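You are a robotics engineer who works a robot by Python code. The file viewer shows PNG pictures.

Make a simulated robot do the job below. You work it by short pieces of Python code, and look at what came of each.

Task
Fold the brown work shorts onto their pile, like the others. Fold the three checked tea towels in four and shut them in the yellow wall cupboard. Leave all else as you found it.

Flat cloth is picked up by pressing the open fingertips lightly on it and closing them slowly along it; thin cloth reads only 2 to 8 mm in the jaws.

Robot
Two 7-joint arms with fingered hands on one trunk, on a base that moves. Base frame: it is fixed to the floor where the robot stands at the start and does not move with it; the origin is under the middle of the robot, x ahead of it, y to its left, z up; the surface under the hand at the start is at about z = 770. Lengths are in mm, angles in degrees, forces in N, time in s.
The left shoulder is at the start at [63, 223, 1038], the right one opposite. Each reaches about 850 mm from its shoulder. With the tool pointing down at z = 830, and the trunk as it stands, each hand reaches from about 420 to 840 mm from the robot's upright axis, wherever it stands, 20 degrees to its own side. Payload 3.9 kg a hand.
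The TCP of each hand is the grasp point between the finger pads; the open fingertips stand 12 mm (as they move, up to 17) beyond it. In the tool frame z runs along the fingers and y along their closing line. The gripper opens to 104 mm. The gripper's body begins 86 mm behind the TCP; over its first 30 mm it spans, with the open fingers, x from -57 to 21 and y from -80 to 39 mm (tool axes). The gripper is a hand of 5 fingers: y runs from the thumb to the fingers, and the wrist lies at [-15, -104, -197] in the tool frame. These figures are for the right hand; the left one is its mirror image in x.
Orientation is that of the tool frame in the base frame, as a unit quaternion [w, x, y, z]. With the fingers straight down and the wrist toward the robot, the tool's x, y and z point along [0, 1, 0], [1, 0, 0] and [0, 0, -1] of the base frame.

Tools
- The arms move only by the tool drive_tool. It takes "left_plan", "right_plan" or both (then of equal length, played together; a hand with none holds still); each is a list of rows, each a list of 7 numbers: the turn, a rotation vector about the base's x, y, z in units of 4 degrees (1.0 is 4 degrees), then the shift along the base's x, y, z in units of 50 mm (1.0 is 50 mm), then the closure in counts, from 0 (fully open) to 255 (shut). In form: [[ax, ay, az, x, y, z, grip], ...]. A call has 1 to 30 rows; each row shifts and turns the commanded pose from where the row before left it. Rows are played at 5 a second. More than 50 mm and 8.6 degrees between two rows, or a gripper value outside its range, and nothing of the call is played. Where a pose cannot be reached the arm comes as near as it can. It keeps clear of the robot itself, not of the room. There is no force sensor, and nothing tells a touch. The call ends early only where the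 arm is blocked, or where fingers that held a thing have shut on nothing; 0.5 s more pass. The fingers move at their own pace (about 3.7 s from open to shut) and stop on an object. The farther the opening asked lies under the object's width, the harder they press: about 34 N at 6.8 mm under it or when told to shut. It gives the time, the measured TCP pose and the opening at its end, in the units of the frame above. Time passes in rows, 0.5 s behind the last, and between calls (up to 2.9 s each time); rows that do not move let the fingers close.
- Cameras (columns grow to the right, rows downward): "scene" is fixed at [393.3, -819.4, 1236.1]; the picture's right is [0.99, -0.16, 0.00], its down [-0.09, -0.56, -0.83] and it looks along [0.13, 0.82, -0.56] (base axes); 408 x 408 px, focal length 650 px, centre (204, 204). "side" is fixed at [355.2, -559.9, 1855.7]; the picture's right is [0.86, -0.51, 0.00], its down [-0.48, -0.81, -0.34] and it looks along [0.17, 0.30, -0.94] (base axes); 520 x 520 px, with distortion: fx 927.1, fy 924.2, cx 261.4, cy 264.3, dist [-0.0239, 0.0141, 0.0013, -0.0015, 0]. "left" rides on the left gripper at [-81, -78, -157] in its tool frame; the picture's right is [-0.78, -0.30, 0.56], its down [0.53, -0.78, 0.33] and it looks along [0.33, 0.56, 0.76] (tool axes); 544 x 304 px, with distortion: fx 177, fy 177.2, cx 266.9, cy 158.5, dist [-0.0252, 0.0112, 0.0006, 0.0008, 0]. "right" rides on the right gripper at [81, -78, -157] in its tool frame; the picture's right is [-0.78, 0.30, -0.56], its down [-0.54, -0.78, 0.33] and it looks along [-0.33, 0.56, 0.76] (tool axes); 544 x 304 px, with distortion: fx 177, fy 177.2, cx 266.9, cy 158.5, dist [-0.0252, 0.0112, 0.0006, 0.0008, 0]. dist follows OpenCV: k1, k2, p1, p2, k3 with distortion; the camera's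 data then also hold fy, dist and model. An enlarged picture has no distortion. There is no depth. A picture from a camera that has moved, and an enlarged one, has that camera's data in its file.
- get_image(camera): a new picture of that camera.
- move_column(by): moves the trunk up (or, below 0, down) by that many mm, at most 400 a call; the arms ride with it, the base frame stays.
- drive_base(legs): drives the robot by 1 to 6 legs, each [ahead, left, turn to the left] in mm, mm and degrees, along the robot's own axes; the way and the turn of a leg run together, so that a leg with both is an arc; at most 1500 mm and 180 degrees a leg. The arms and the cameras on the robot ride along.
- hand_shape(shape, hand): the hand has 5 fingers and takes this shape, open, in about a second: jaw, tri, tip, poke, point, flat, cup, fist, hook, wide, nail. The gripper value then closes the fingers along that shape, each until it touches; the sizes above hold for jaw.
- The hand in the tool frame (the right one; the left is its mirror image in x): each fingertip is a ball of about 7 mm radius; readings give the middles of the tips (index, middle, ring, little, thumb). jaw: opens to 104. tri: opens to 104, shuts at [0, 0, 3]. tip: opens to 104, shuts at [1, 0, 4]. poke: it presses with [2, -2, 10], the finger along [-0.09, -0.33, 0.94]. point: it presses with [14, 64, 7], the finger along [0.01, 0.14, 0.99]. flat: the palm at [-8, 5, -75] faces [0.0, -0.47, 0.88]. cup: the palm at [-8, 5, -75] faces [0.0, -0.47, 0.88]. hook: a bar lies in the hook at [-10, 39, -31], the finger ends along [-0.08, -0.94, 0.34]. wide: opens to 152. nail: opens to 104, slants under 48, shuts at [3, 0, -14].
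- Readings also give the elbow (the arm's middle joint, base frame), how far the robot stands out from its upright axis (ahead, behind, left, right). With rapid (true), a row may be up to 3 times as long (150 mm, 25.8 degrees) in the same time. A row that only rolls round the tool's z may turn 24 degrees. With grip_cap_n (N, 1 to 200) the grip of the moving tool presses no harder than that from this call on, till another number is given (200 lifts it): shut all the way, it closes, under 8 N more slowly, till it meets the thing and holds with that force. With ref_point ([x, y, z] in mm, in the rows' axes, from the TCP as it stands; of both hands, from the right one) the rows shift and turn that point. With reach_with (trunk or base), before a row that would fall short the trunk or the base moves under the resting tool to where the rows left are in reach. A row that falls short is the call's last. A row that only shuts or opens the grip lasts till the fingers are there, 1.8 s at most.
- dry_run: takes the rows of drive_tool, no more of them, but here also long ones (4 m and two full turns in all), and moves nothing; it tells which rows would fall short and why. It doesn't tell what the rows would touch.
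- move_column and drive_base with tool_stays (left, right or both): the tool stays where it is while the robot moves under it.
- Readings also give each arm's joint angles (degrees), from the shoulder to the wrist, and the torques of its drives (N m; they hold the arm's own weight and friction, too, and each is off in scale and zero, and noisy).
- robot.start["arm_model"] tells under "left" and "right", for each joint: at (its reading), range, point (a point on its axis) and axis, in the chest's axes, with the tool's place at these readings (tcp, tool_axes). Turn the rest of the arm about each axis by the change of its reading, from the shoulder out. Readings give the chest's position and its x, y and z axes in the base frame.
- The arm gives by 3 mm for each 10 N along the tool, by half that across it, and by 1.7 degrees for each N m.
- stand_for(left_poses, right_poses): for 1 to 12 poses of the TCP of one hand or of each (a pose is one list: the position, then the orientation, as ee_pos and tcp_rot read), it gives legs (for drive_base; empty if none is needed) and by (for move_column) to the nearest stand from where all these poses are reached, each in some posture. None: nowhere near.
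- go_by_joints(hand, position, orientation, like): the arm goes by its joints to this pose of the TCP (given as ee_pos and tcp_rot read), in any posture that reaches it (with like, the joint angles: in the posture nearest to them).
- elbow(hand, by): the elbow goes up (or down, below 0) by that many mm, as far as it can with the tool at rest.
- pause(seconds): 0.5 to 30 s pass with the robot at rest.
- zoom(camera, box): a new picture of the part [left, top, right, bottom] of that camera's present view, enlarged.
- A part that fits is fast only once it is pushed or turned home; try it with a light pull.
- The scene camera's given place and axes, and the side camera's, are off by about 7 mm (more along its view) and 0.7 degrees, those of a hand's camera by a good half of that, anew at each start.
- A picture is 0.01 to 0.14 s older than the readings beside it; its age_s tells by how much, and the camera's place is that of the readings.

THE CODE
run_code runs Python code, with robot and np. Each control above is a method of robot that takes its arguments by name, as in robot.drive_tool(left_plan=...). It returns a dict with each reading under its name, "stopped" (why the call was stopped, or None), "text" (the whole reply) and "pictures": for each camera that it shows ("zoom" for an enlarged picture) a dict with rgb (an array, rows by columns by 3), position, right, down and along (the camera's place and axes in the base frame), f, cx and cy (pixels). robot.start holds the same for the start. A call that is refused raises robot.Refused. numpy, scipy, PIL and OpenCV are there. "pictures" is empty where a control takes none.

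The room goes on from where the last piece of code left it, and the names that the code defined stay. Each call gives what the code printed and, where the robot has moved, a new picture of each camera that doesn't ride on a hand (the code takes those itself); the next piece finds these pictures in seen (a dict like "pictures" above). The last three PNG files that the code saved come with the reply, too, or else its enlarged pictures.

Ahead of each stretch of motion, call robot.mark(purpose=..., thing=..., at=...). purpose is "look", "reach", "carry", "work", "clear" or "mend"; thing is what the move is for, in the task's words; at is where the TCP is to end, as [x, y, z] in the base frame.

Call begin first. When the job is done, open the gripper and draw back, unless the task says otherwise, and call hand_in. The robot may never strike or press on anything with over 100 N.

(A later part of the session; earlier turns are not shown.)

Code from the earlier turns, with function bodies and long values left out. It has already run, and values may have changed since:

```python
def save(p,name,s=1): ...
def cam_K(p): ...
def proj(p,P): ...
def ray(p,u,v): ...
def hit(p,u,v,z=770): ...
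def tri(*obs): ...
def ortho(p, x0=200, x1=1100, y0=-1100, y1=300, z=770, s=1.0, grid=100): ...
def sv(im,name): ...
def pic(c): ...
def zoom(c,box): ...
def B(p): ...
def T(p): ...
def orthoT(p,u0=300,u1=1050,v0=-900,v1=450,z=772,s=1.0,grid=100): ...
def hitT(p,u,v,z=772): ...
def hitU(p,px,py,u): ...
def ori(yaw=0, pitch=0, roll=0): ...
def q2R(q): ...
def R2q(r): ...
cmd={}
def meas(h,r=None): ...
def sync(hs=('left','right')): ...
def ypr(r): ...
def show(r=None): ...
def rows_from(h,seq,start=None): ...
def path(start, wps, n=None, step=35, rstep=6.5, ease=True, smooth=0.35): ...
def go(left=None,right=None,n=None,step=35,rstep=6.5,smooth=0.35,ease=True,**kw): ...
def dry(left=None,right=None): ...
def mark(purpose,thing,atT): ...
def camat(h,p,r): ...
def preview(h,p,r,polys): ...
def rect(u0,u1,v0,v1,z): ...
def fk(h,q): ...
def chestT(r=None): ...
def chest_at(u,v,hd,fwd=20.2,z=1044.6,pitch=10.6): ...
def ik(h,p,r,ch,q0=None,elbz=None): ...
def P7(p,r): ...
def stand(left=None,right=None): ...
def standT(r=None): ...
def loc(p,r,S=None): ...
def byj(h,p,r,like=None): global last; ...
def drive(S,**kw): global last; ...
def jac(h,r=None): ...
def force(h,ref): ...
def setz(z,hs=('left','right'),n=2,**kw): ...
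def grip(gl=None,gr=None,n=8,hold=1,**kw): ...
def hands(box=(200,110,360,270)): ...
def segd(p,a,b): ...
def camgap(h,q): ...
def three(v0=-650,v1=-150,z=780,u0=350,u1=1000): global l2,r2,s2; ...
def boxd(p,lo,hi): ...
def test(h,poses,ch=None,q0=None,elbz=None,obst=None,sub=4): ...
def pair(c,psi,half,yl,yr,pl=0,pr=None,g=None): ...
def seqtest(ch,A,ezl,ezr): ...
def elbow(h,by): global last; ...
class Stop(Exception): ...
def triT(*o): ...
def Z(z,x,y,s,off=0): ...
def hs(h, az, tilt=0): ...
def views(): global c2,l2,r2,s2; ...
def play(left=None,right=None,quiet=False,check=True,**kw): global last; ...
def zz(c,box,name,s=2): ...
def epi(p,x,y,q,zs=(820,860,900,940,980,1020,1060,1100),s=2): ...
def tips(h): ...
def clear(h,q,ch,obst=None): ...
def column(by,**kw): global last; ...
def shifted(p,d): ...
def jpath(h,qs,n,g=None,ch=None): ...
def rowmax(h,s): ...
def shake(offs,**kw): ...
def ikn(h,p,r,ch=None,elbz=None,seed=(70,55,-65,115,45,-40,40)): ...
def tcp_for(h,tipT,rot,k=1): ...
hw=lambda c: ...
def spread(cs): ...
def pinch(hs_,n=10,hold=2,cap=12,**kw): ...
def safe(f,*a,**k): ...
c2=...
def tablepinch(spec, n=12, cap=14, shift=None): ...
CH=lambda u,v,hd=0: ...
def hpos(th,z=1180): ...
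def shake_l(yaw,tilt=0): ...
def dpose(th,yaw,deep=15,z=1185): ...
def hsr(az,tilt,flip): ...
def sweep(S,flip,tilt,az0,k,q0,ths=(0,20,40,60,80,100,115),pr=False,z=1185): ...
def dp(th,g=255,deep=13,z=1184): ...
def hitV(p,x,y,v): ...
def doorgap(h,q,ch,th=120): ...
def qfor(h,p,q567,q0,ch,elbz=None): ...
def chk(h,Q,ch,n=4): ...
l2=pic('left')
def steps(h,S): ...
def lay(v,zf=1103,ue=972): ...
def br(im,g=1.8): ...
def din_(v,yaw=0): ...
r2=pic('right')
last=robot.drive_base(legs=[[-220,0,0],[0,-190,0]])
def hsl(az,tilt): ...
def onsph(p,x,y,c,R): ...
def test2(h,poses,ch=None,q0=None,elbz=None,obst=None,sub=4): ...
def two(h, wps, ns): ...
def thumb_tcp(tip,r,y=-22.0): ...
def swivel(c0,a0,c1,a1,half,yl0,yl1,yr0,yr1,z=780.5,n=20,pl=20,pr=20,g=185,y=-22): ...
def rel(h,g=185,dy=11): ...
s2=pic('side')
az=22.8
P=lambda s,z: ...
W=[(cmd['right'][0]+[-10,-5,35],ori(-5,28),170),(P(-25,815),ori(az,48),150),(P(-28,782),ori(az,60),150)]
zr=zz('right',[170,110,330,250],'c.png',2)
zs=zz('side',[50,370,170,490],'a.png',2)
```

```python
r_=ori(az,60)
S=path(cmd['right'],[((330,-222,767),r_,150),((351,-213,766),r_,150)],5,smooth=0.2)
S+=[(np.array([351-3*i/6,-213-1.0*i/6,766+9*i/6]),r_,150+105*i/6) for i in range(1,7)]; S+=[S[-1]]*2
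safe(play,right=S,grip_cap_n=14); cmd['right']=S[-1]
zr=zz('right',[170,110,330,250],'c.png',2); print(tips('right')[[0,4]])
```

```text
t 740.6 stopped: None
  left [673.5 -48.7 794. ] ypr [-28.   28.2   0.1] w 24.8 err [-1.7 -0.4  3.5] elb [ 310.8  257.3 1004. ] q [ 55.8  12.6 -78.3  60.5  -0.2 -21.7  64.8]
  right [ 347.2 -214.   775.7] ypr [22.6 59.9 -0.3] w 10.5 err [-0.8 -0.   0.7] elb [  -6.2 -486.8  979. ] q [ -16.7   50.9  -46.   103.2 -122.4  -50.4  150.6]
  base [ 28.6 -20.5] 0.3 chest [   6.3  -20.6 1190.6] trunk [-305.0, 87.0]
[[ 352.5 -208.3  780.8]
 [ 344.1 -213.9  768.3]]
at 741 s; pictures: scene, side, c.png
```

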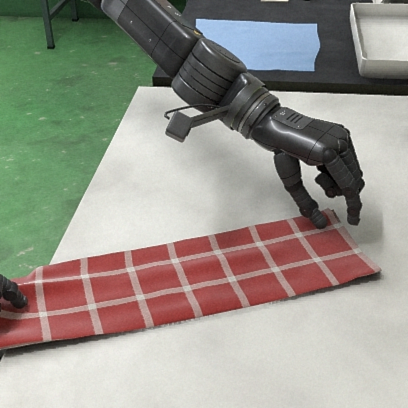

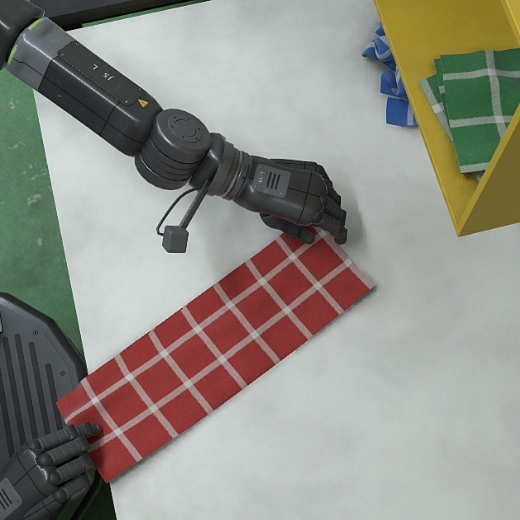

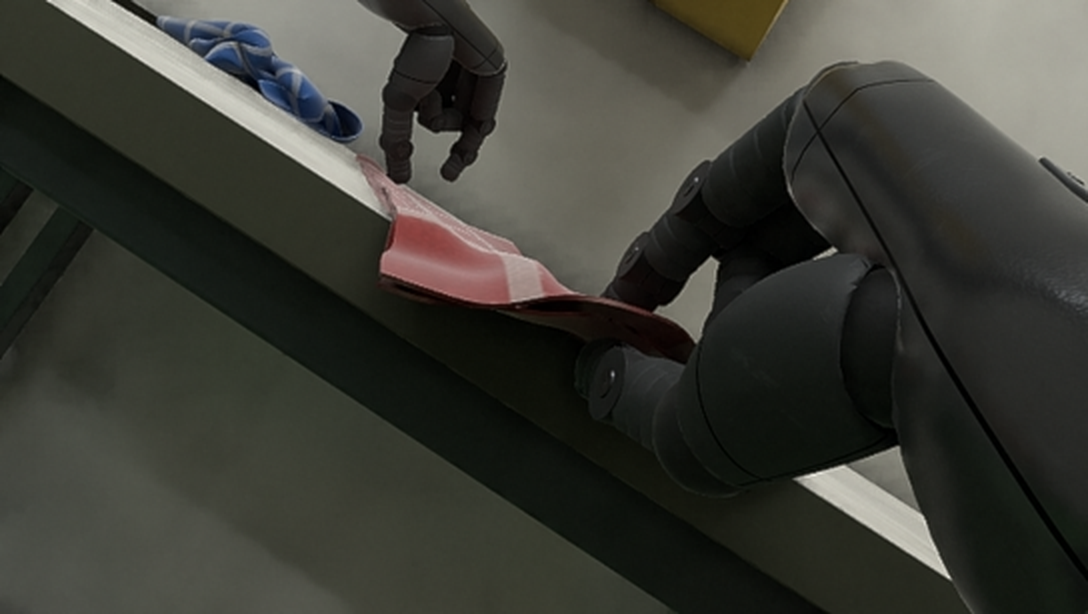

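```python
R=[(P(24,815),ori(az,46),255),(P(68,862),ori(az,28),255),(P(150,884),ori(az,12),255),(P(250,876),ori(az,2),255),(P(325,846),ori(az,-5),255)]
test2('right',R+[(P(372,797),ori(az,-10),255)])
pl_=cmd['left'][0]
L=[(pl_,cmd['left'][1],185),(pl_,cmd['left'][1],185),(pl_+[-15,25,40],ori(-22,30),185),((570,90,860),ori(-8,35),185),((530,150,865),ori(0,38),185)]
test2('left',L)
```

```text
r [ 359. -210.  815.] e 0.0 q [-21.  57. -36. 122. -91. -31. 124.] elb [ -11. -511. 1012.] cam 107 cup/table [451  51] door 540
   r [ 400. -193.  862.] e 0.0 q [ 12.  66. -53. 135. -18. -41.  73.] elb [  85. -534. 1047.] cam 107 cup/table [365  78] door 482
   r [ 475. -161.  884.] e 0.0 q [ 42.  52. -60. 124.  26. -59.  48.] elb [ 194. -490. 1035.] cam 107 cup/table [259 126] door 391
   r [ 567. -122.  876.] e 0.0 q [ 56.  35. -63.  97.  41. -65.  35.] elb [ 280. -412. 1036.] cam 107 cup/table [164 147] door 304
   r [637. -93. 846.] e 0.0 q [ 63.  19. -65.  68.  48. -63.  22.] elb [ 327. -332. 1047.] cam 107 cup/table [125 120] door 242
   r [680. -75. 797.] e 0.0 q [ 67.   2. -64.  32.  54. -55.   5.] elb [ 349. -234. 1064.] cam 107 cup/table [90 71] door 217
   l [675. -48. 790.] e 0.0 q [ 56.  12. -79.  59.   0. -21.  65.] elb [ 311.  253. 1004.] cam 107 cup/table [192  45] door 85
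   l [675. -48. 790.] e 0.0 q [ 56.  12. -79.  59.   0. -21.  65.] elb [ 311.  253. 1004.] cam 107 cup/table [193  45] door 86
   l [660. -23. 830.] e 0.0 q [ 54.  18. -74.  74.  -4. -34.  67.] elb [298. 290. 999.] cam 107 cup/table [172  54] door 82
   l [570.  90. 860.] e 0.0 q [ 39.  37. -67. 107. -20. -55.  77.] elb [215. 389. 978.] cam 107 cup/table [184  89] door 97
   l [530. 150. 865.] e 0.0 q [ 31.  45. -64. 116. -29. -62.  84.] elb [171. 424. 981.] cam 107 cup/table [241 107] door 139
at 741 s; pictures: none, as the robot has not moved
```

```python
mark('work','red tea towel: second fold',P(372,797))
ns=[4,4,5,5,5]
SR=two('right',R,ns); SL=two('left',L,ns); print(steps('right',SR),steps('left',SL))
safe(play,left=SL,right=SR)
views(); sv(orthoT(s2,400,800,-330,90,776,2,50),'c.png')
```

```text
(np.float64(5.3), np.float64(25.2)) (np.float64(3.9), np.float64(36.6))
t 746.5 stopped: None
  left [529.4 150.5 864.9] ypr [-0.2 38.2 -0. ] w 28.8 err [-0.6  0.5 -0.1] elb [171.5 426.3 982. ] q [ 31.   45.6 -64.5 117.  -29.2 -62.7  84.6]
  right [636.8 -92.8 846.1] ypr [23.  -4.7  0.1] w 4.0 err [0.2 0.2 0.1] elb [ 324.8 -331.9 1037. ] q [ 61.1  19.1 -61.1  69.8  45.9 -64.5  21. ]
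  base [ 28.6 -20.5] 0.3 chest [   8.9  -18.5 1189.2] trunk [-305.0, 87.0]
at 747 s; pictures: scene, side, a.png, b.png, c.png
```

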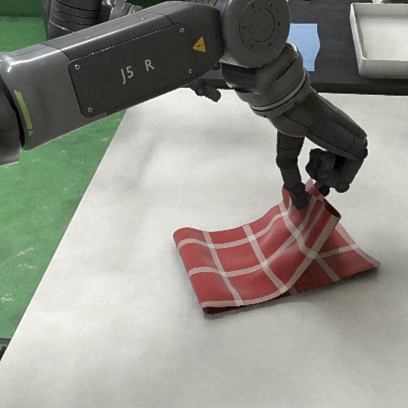

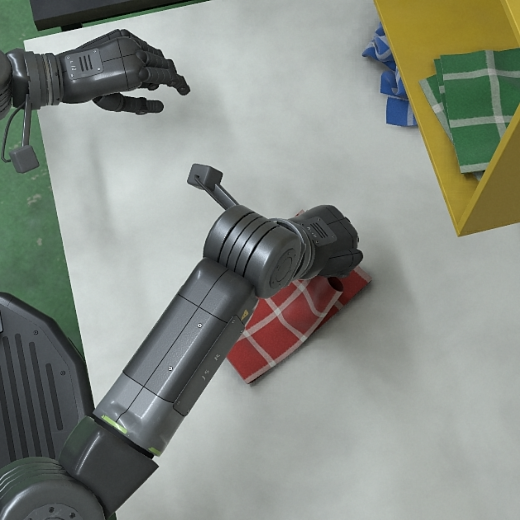

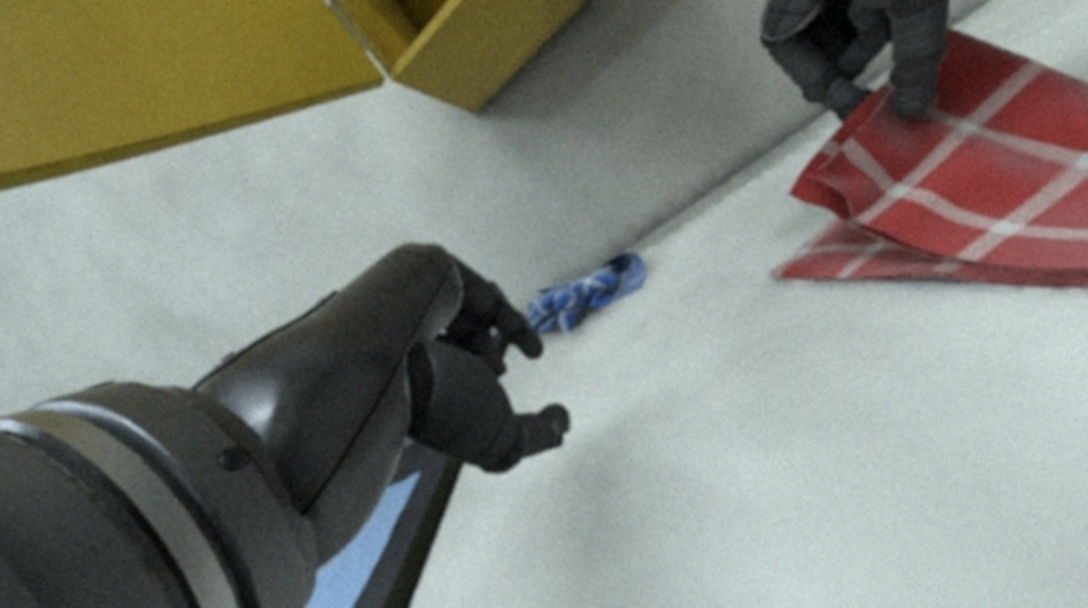

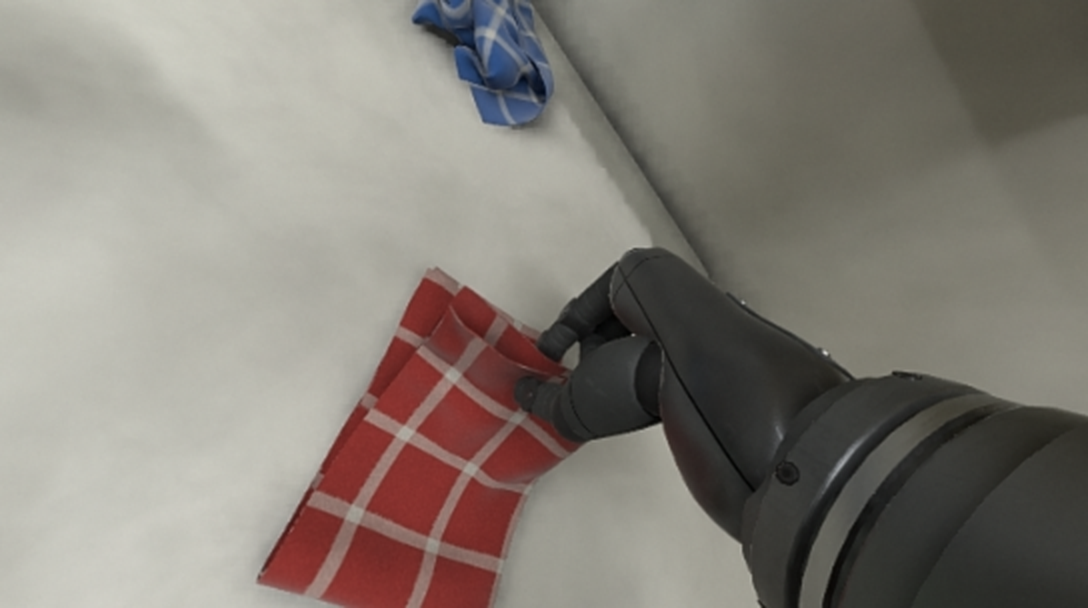

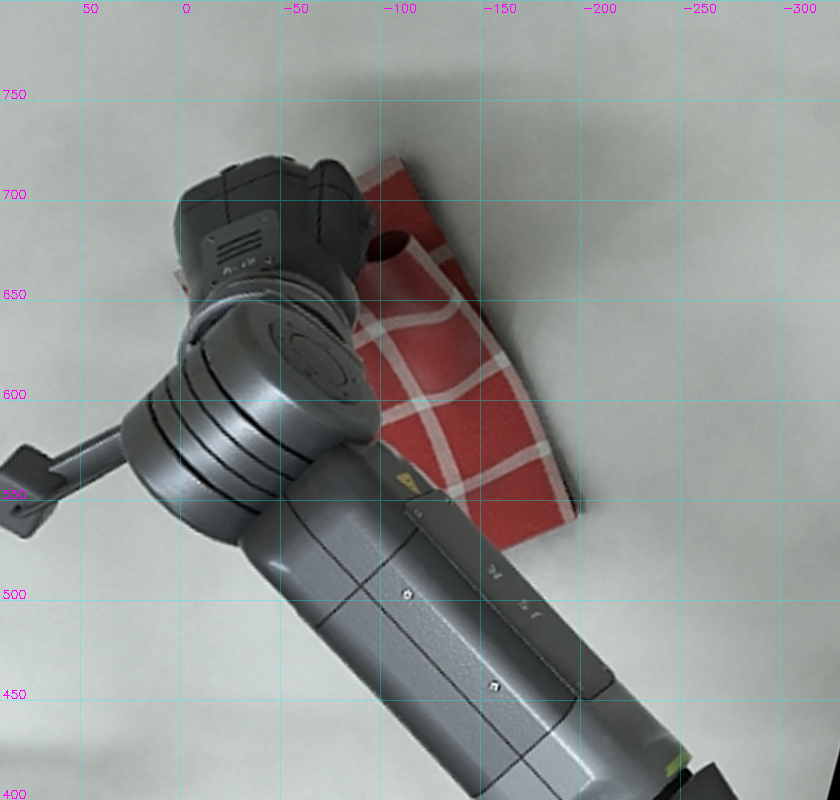

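```python
sv(orthoT(r2,400,800,-330,90,776,2,50),'a.png')
sv(orthoT(c2,400,800,-330,90,776,2,50),'b.png')
print(hitT(r2,433/2,267/2,775),hitT(r2,258/2,580/2,785),hitT(l2,775/2,273/2,775),hitT(c2,381,265,776),hitT(c2,207,313,776))
```

```text
[668.2  -1.4 775. ] [497.8 -85.  785. ] [662.1  -5.6 775. ] [ 733.1 -102.7  776. ] [ 551.  -200.7  776. ]
at 747 s; pictures: a.png, b.png
```

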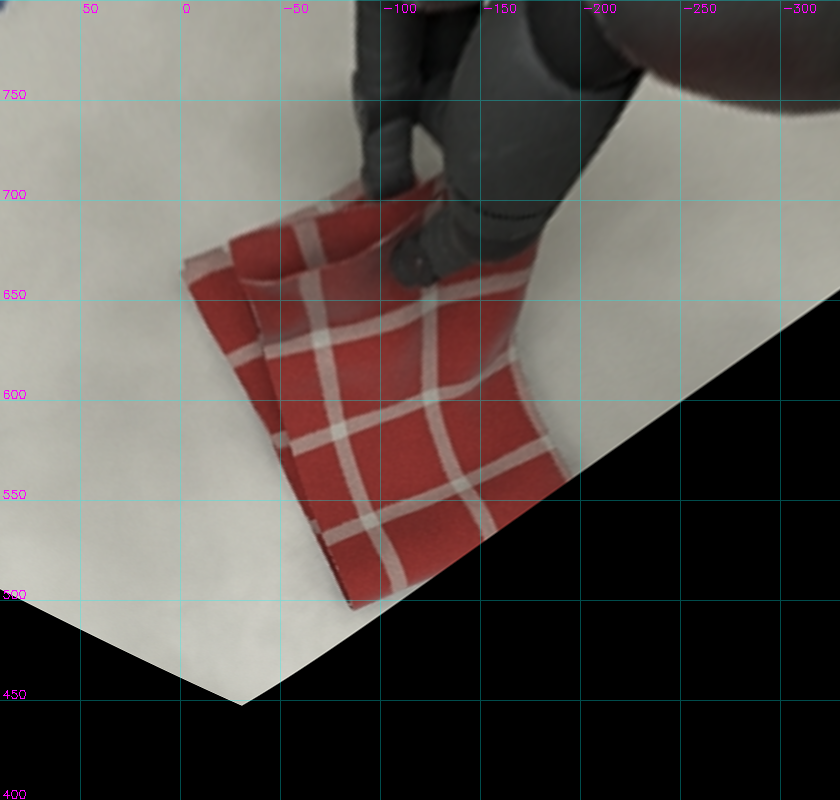

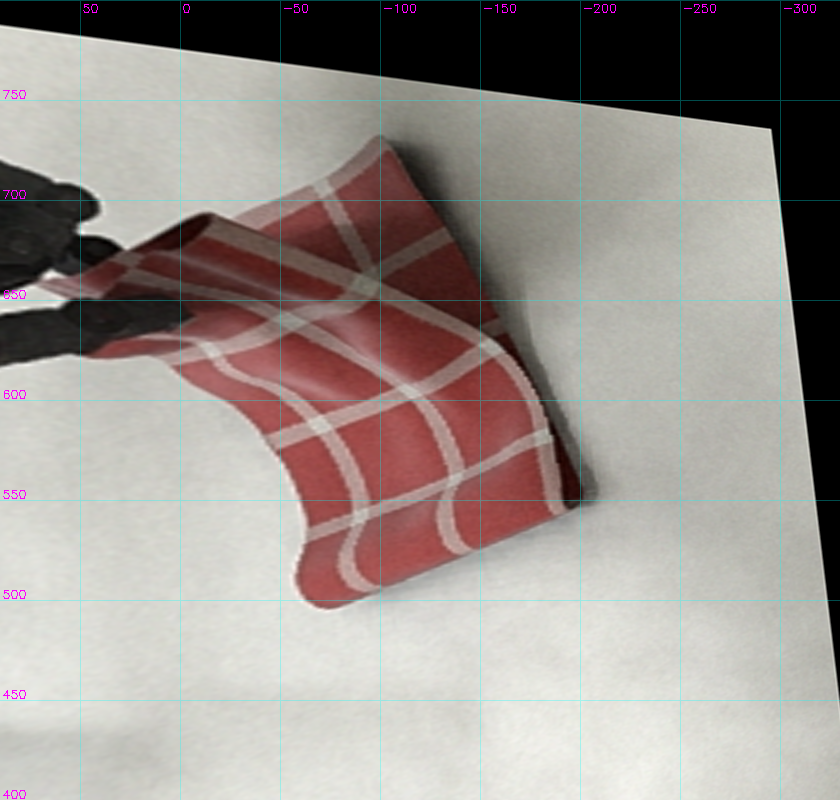

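```python
R=[((660,-76,824),ori(25,-10),255),((673,-67,798),ori(26,-16),255)]
test2('right',R)
safe(play,right=two('right',R,[3,3]))
views(); sv(orthoT(r2,400,800,-330,90,780,2,50),'c.png')
```

```text
r [660. -76. 824.] e 0.0 q [ 65.   9. -62.  50.  51. -63.  10.] elb [ 345. -274. 1051.] cam 107 cup/table [93 98] door 217
   r [673. -67. 798.] e 0.0 q [ 72.  -6. -59.  15.  56. -58.  -7.] elb [ 356. -185. 1087.] cam 107 cup/table [73 71] door 203
t 748.4 stopped: None
  left [529.4 150.5 864.9] ypr [-0.2 38.2 -0. ] w 28.8 err [-0.6  0.5 -0.1] elb [171.5 426.3 982. ] q [ 31.   45.6 -64.5 117.  -29.2 -62.7  84.6]
  right [672.8 -67.2 797.6] ypr [ 25.8 -16.    0. ] w 4.0 err [-0.2 -0.2 -0.4] elb [ 355.7 -194.  1084. ] q [ 71.   -5.3 -59.7  18.   55.6 -58.6  -5.3]
  base [ 28.6 -20.5] 0.3 chest [   9.1  -18.  1189.2] trunk [-305.0, 87.0]
at 748 s; pictures: scene, side, a.png, b.png, c.png
```

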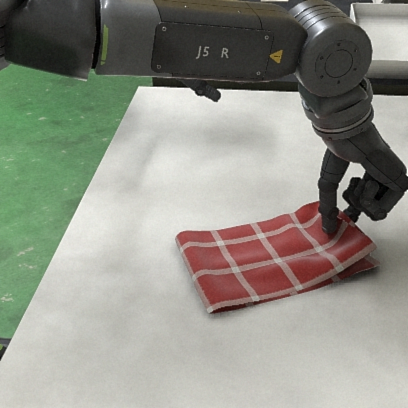

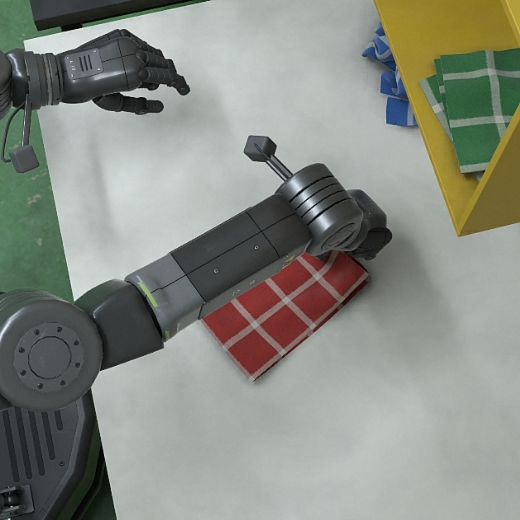

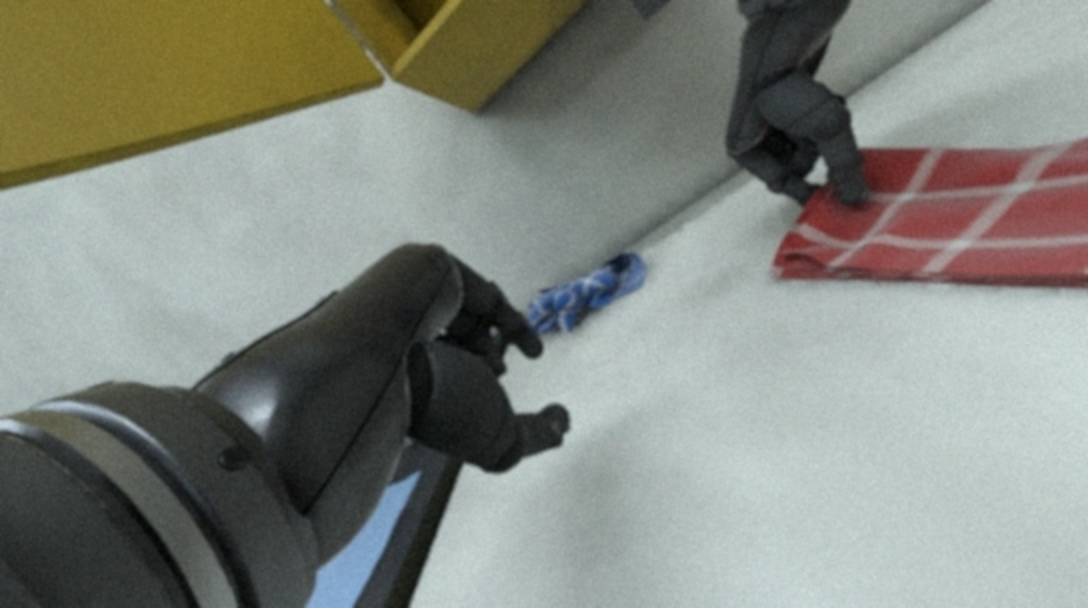

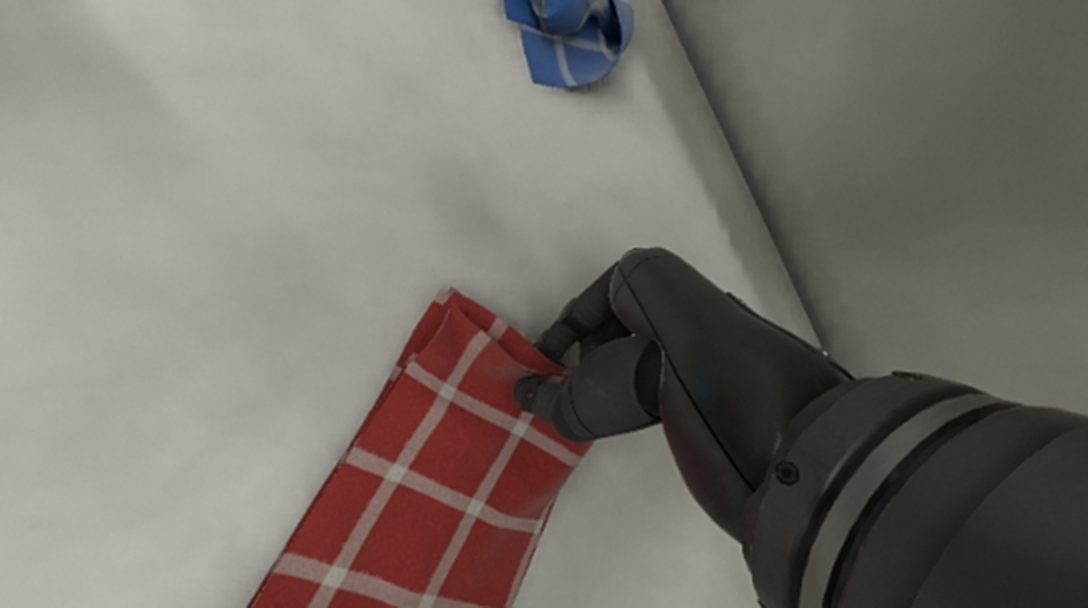

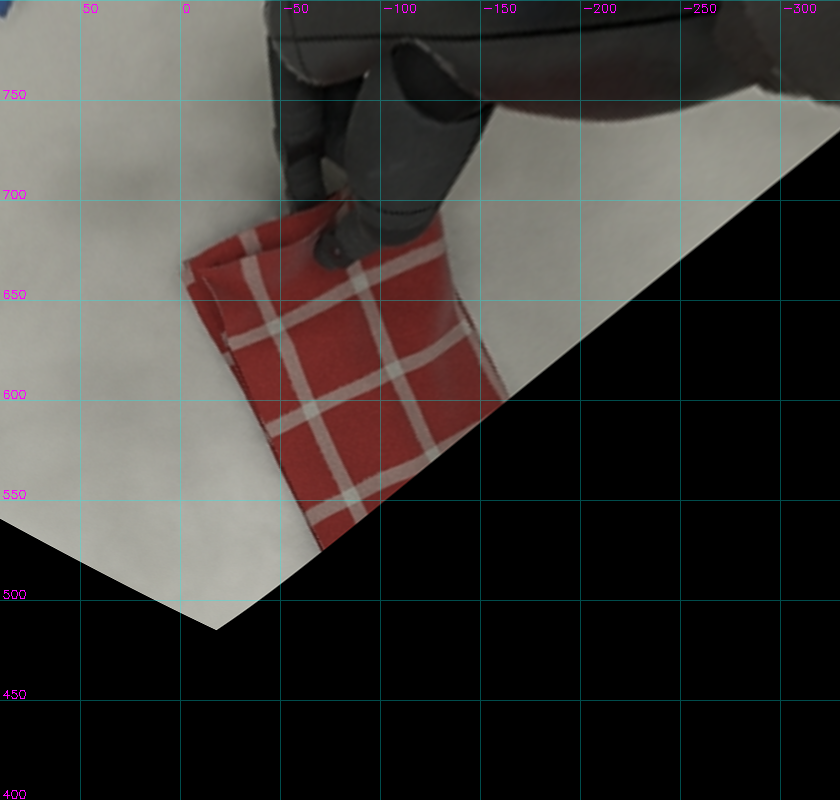

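```python
mark('clear','red tea towel',(660,-75,840))
p,r,_=cmd['right']; dd=np.array([np.cos(np.radians(26)),np.sin(np.radians(26)),0])
S=[(p+dd*11*min(1,i/4)+[0,0,1.5*i],ori(26,-16+2*i),255-70*min(1,i/4)) for i in range(1,6)]
r1=ori(26,20); t0=np.array([568,-118,779.5])
S+=path(S[-1],[(S[-1][0]+[0,0,35],ori(26,0),185),(thumb_tcp(t0+[8,4,55],r1),r1,185)],8)
safe(play,right=S)
views(); sv(orthoT(r2,400,800,-330,90,780,2,50),'c.png')
```

```text
t 751.5 stopped: None
  left [529.4 150.2 865. ] ypr [-0.2 38.2 -0. ] w 28.8 err [-0.6  0.2  0. ] elb [171.8 425.3 982. ] q [ 30.9  45.5 -64.5 116.7 -29.3 -62.5  84.8]
  right [ 593.  -105.5  845.3] ypr [26.2 20.2 -0.1] w 26.5 err [-0.6 -0.1  0.5] elb [ 247.6 -417.7  997. ] q [ 45.6  35.6 -61.4  96.7  21.9 -42.   39.3]
  base [ 28.6 -20.5] 0.3 chest [   8.2  -18.8 1190.3] trunk [-305.0, 87.0]
at 752 s; pictures: scene, side, a.png, b.png, c.png
```

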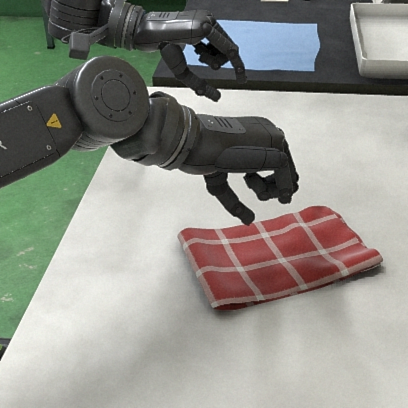

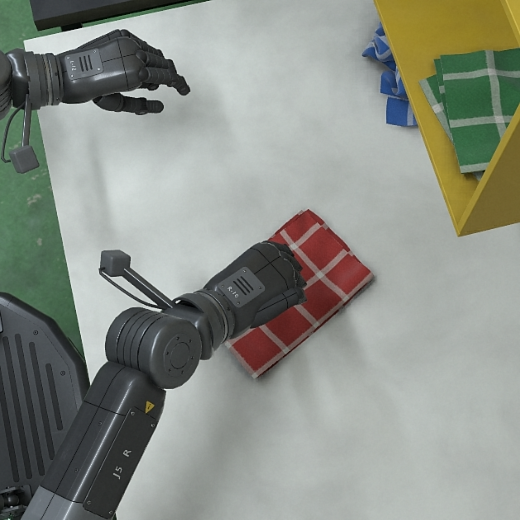

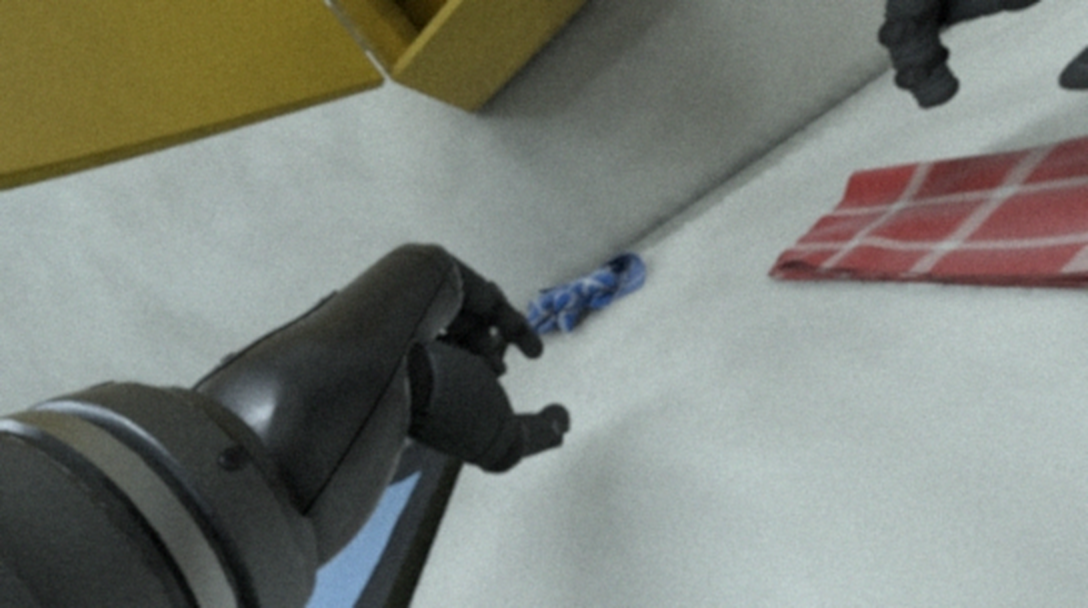

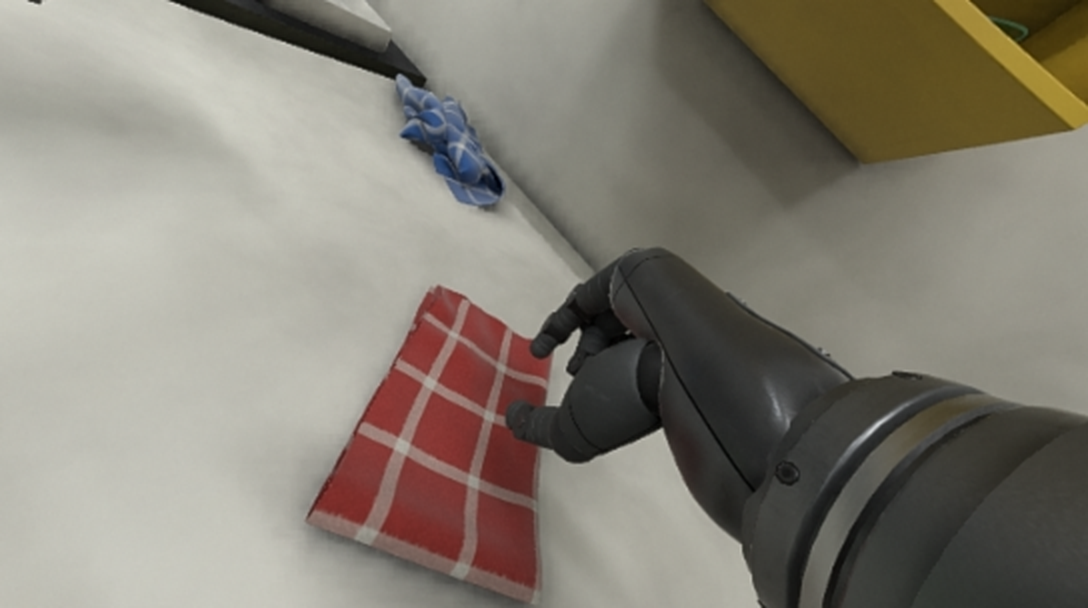

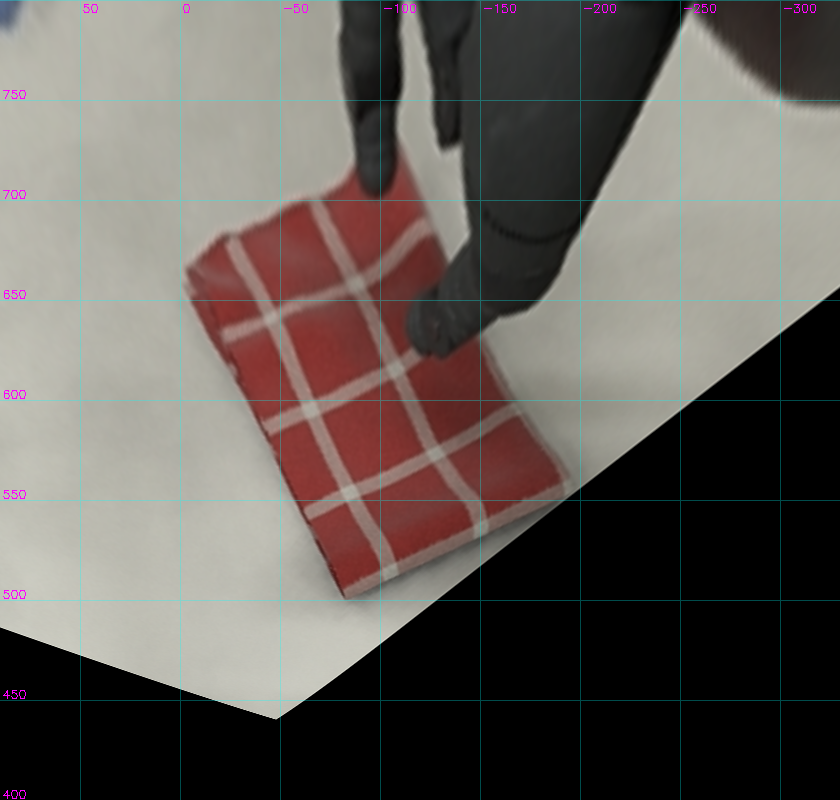

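```python
zz('side',[260,195,390,325],'a.png',2); zz('scene',[265,180,400,315],'b.png',2); zz('left',[370,70,500,150],'c.png',2)
```

```text
at 752 s; pictures: a.png, b.png, c.png
```

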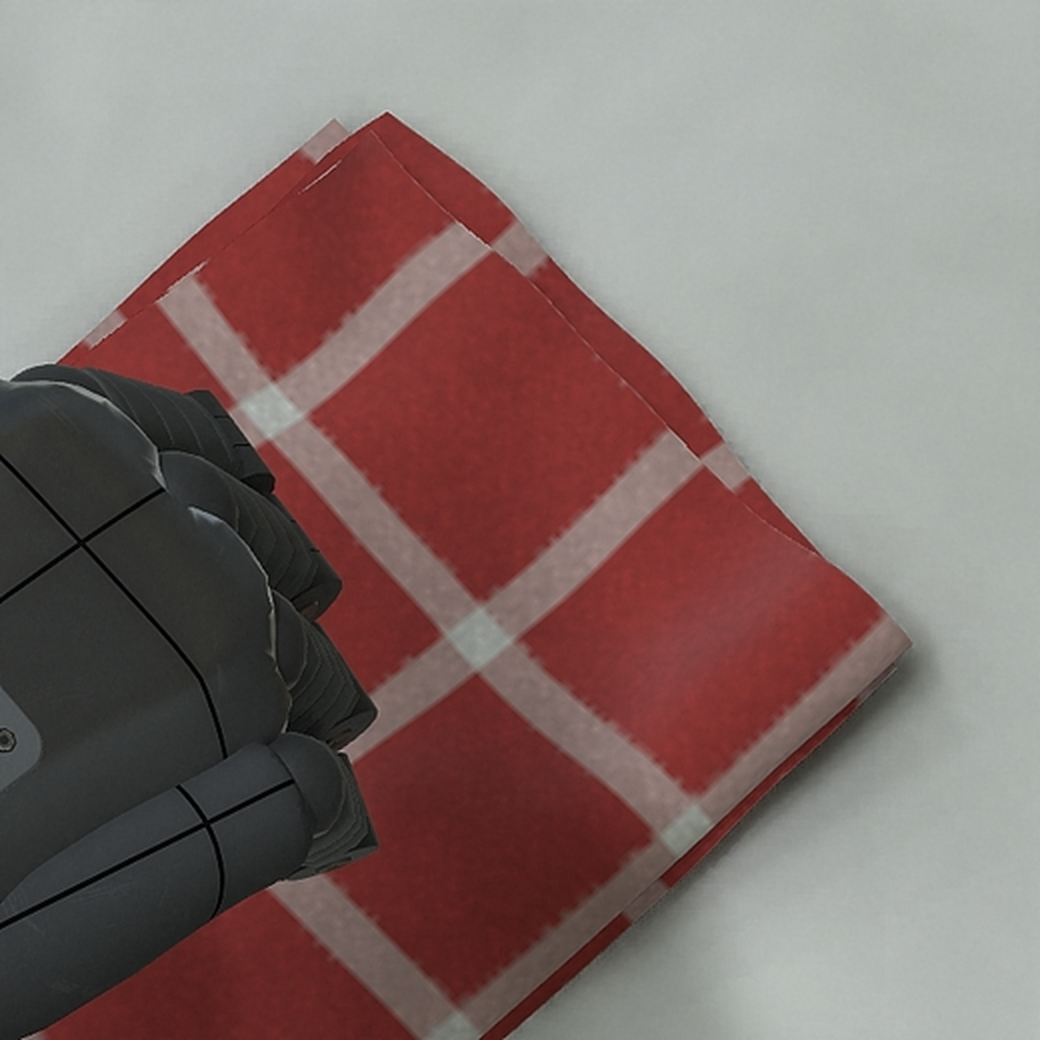

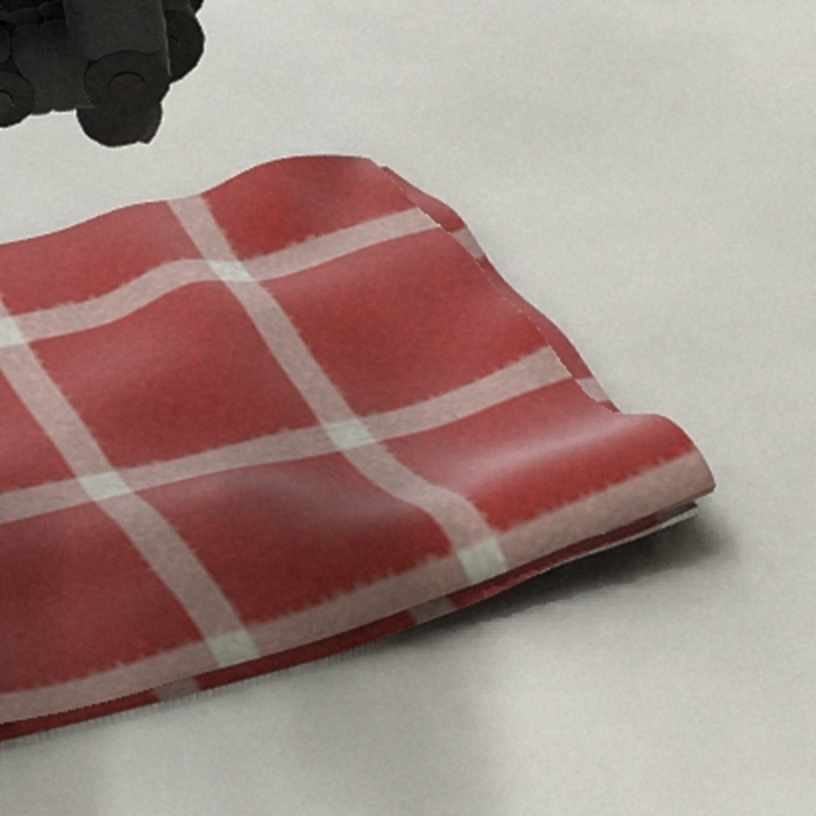

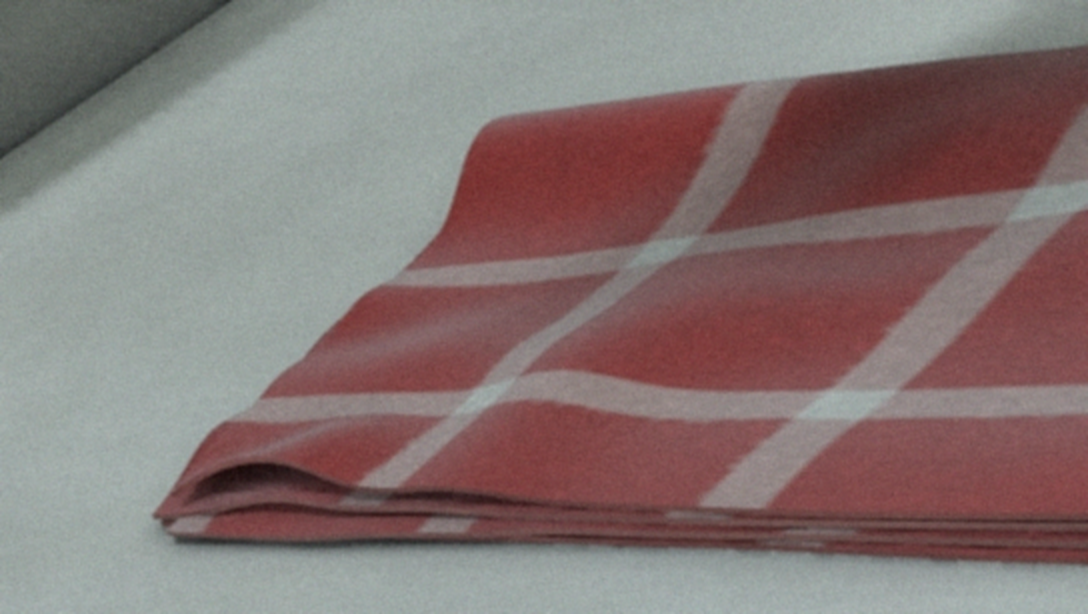

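```python
t0=np.array([571,-116,779.5]); t1=np.array([384,-160,779.5]); r1=ori(26,20); r2_=ori(13,24)
mark('carry','red tea towel: slide to the table edge',thumb_tcp(t1,r2_))
go(right=[(thumb_tcp(t0+[0,0,12],r1),r1,185)],n=3,quiet=True); ref=last
play(right=[(thumb_tcp(t0+[0,0,5],r1),r1,185),(thumb_tcp(t0,r1),r1,185)],quiet=True)
f_=force('right',ref); print(f_,tips('right')[4])
if f_[2]>2:
    safe(go,right=[(thumb_tcp(t1,r2_),r2_,185)],n=12)
    views(); sv(orthoT(s2,280,680,-330,90,780,2,50),'c.png')
```

```text
[-0.1 -0.4  2.3] [ 570.3 -115.3  781.8]
t 756.7 stopped: None
  left [528.2 150.1 865.8] ypr [-0.2 38.2 -0. ] w 28.8 err [-1.8  0.1  0.8] elb [171.5 426.3 982. ] q [ 31.   45.6 -64.5 116.8 -29.2 -62.6  84.7]
  right [ 401.  -155.2  793.8] ypr [12.9 24.  -0.2] w 27.8 err [-1.4  0.6  2.6] elb [  67.6 -461.4  946. ] q [  2.9  44.7 -49.  126.8 -23.4 -52.8  63.8]
  base [ 28.6 -20.5] 0.3 chest [   6.7  -19.  1189.6] trunk [-305.0, 87.0]
at 757 s; pictures: scene, side, a.png, b.png, c.png
```

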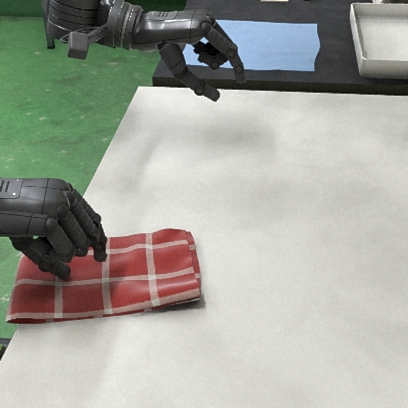

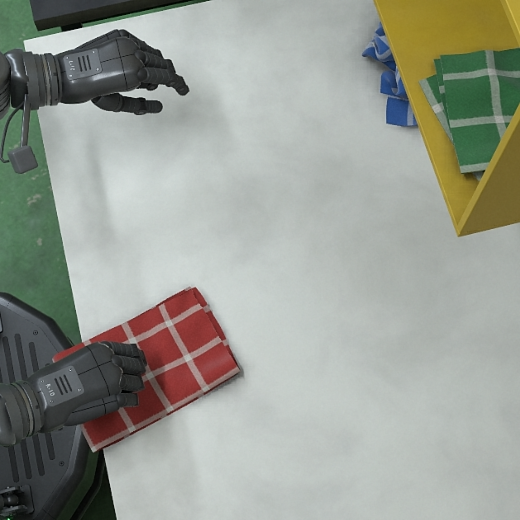

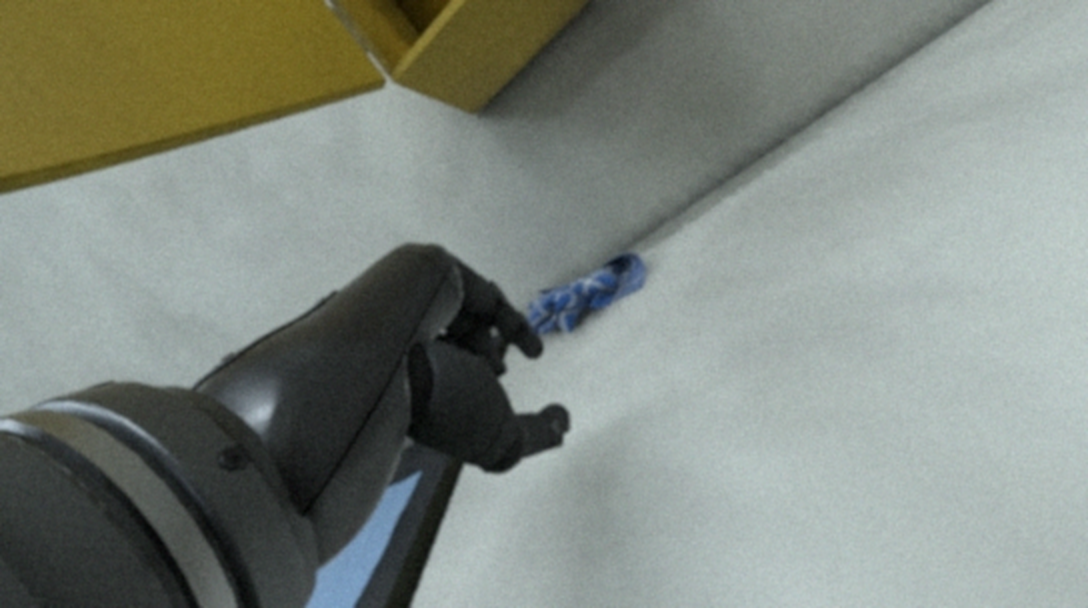

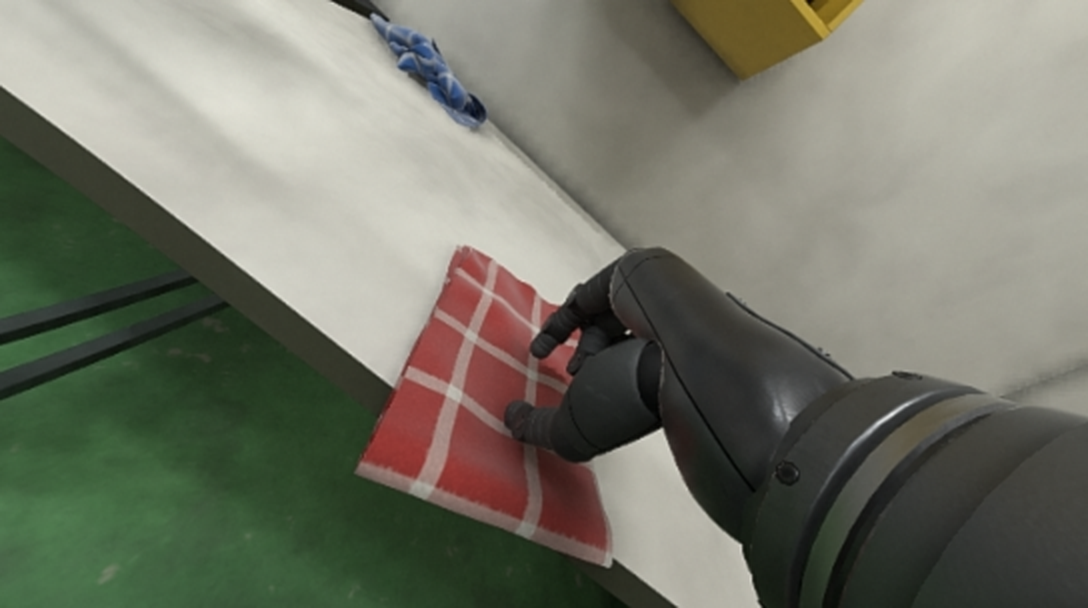

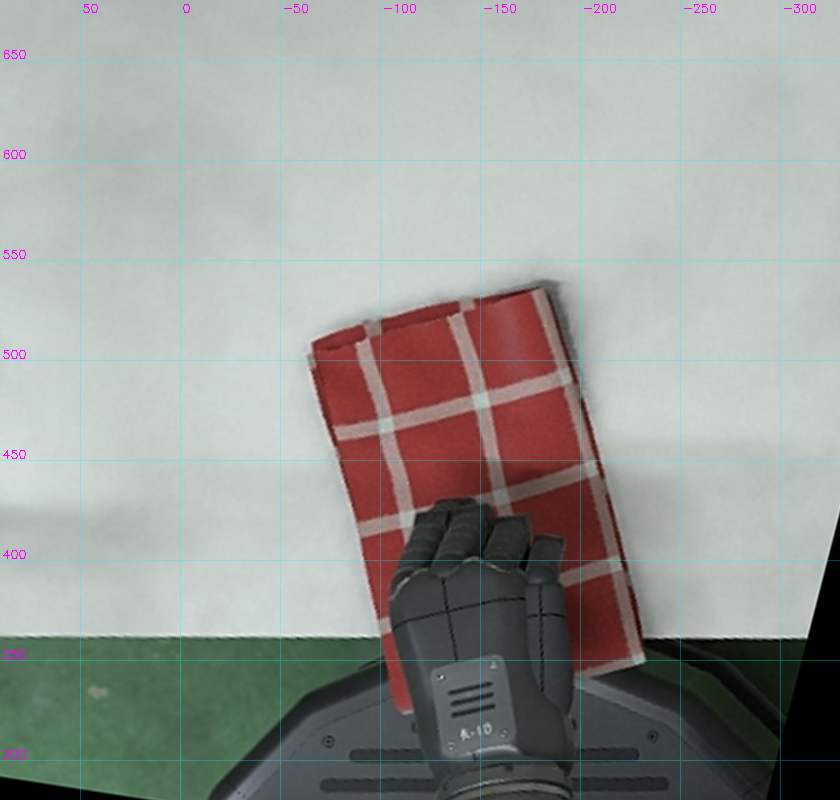

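```python
az=14.; a=np.radians(az); d=np.array([np.cos(a),np.sin(a),0]); E0=np.array([337,-175,0.])
mark('reach','red tea towel: folded edge',P(12,777))
W=[(cmd['right'][0]+[-8,-3,35],ori(az,30),170),(P(-25,815),ori(az,48),145),(P(-26,780),ori(az,58),140)]
test2('right',W)
safe(go,right=W,n=10)
zr=zz('right',[170,110,330,250],'c.png',2); zs=zz('side',[30,330,160,460],'a.png',2); print(tips('right')[[0,4]])
```

```text
r [ 394. -159.  826.] e 0.0 q [ -1.  48. -46. 131. -30. -50.  68.] elb [  50. -473.  959.] cam 107 cup/table [389  61] door 465
   r [ 313. -181.  815.] e 0.0 q [-24.  52. -46. 125. -91. -48. 112.] elb [ -33. -488.  990.] cam 107 cup/table [417  79] door 488
   r [ 312. -181.  780.] e 0.0 q [ -19.   47.  -52.  109. -111.  -57.  131.] elb [ -26. -468.  965.] cam 107 cup/table [506  67] door 543
t 759.8 stopped: None
  left [527.7 149.8 866.1] ypr [-0.1 38.3  0. ] w 28.8 err [-2.3 -0.2  1.1] elb [171.8 425.3 982. ] q [ 30.9  45.5 -64.5 116.8 -29.3 -62.5  84.7]
  right [ 310.4 -180.8  780. ] ypr [13.9 58.2 -0.1] w 45.5 err [-1.4  0.5  0. ] elb [ -38.5 -461.7  962. ] q [ -22.4   44.7  -48.5  109.4 -113.9  -54.6  132. ]
  base [ 28.6 -20.5] 0.3 chest [   6.   -19.2 1190.1] trunk [-305.0, 87.0]
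[[ 329.2 -176.2  803.6]
 [ 296.4 -184.2  751.6]]
at 760 s; pictures: scene, side, c.png, a.png
```

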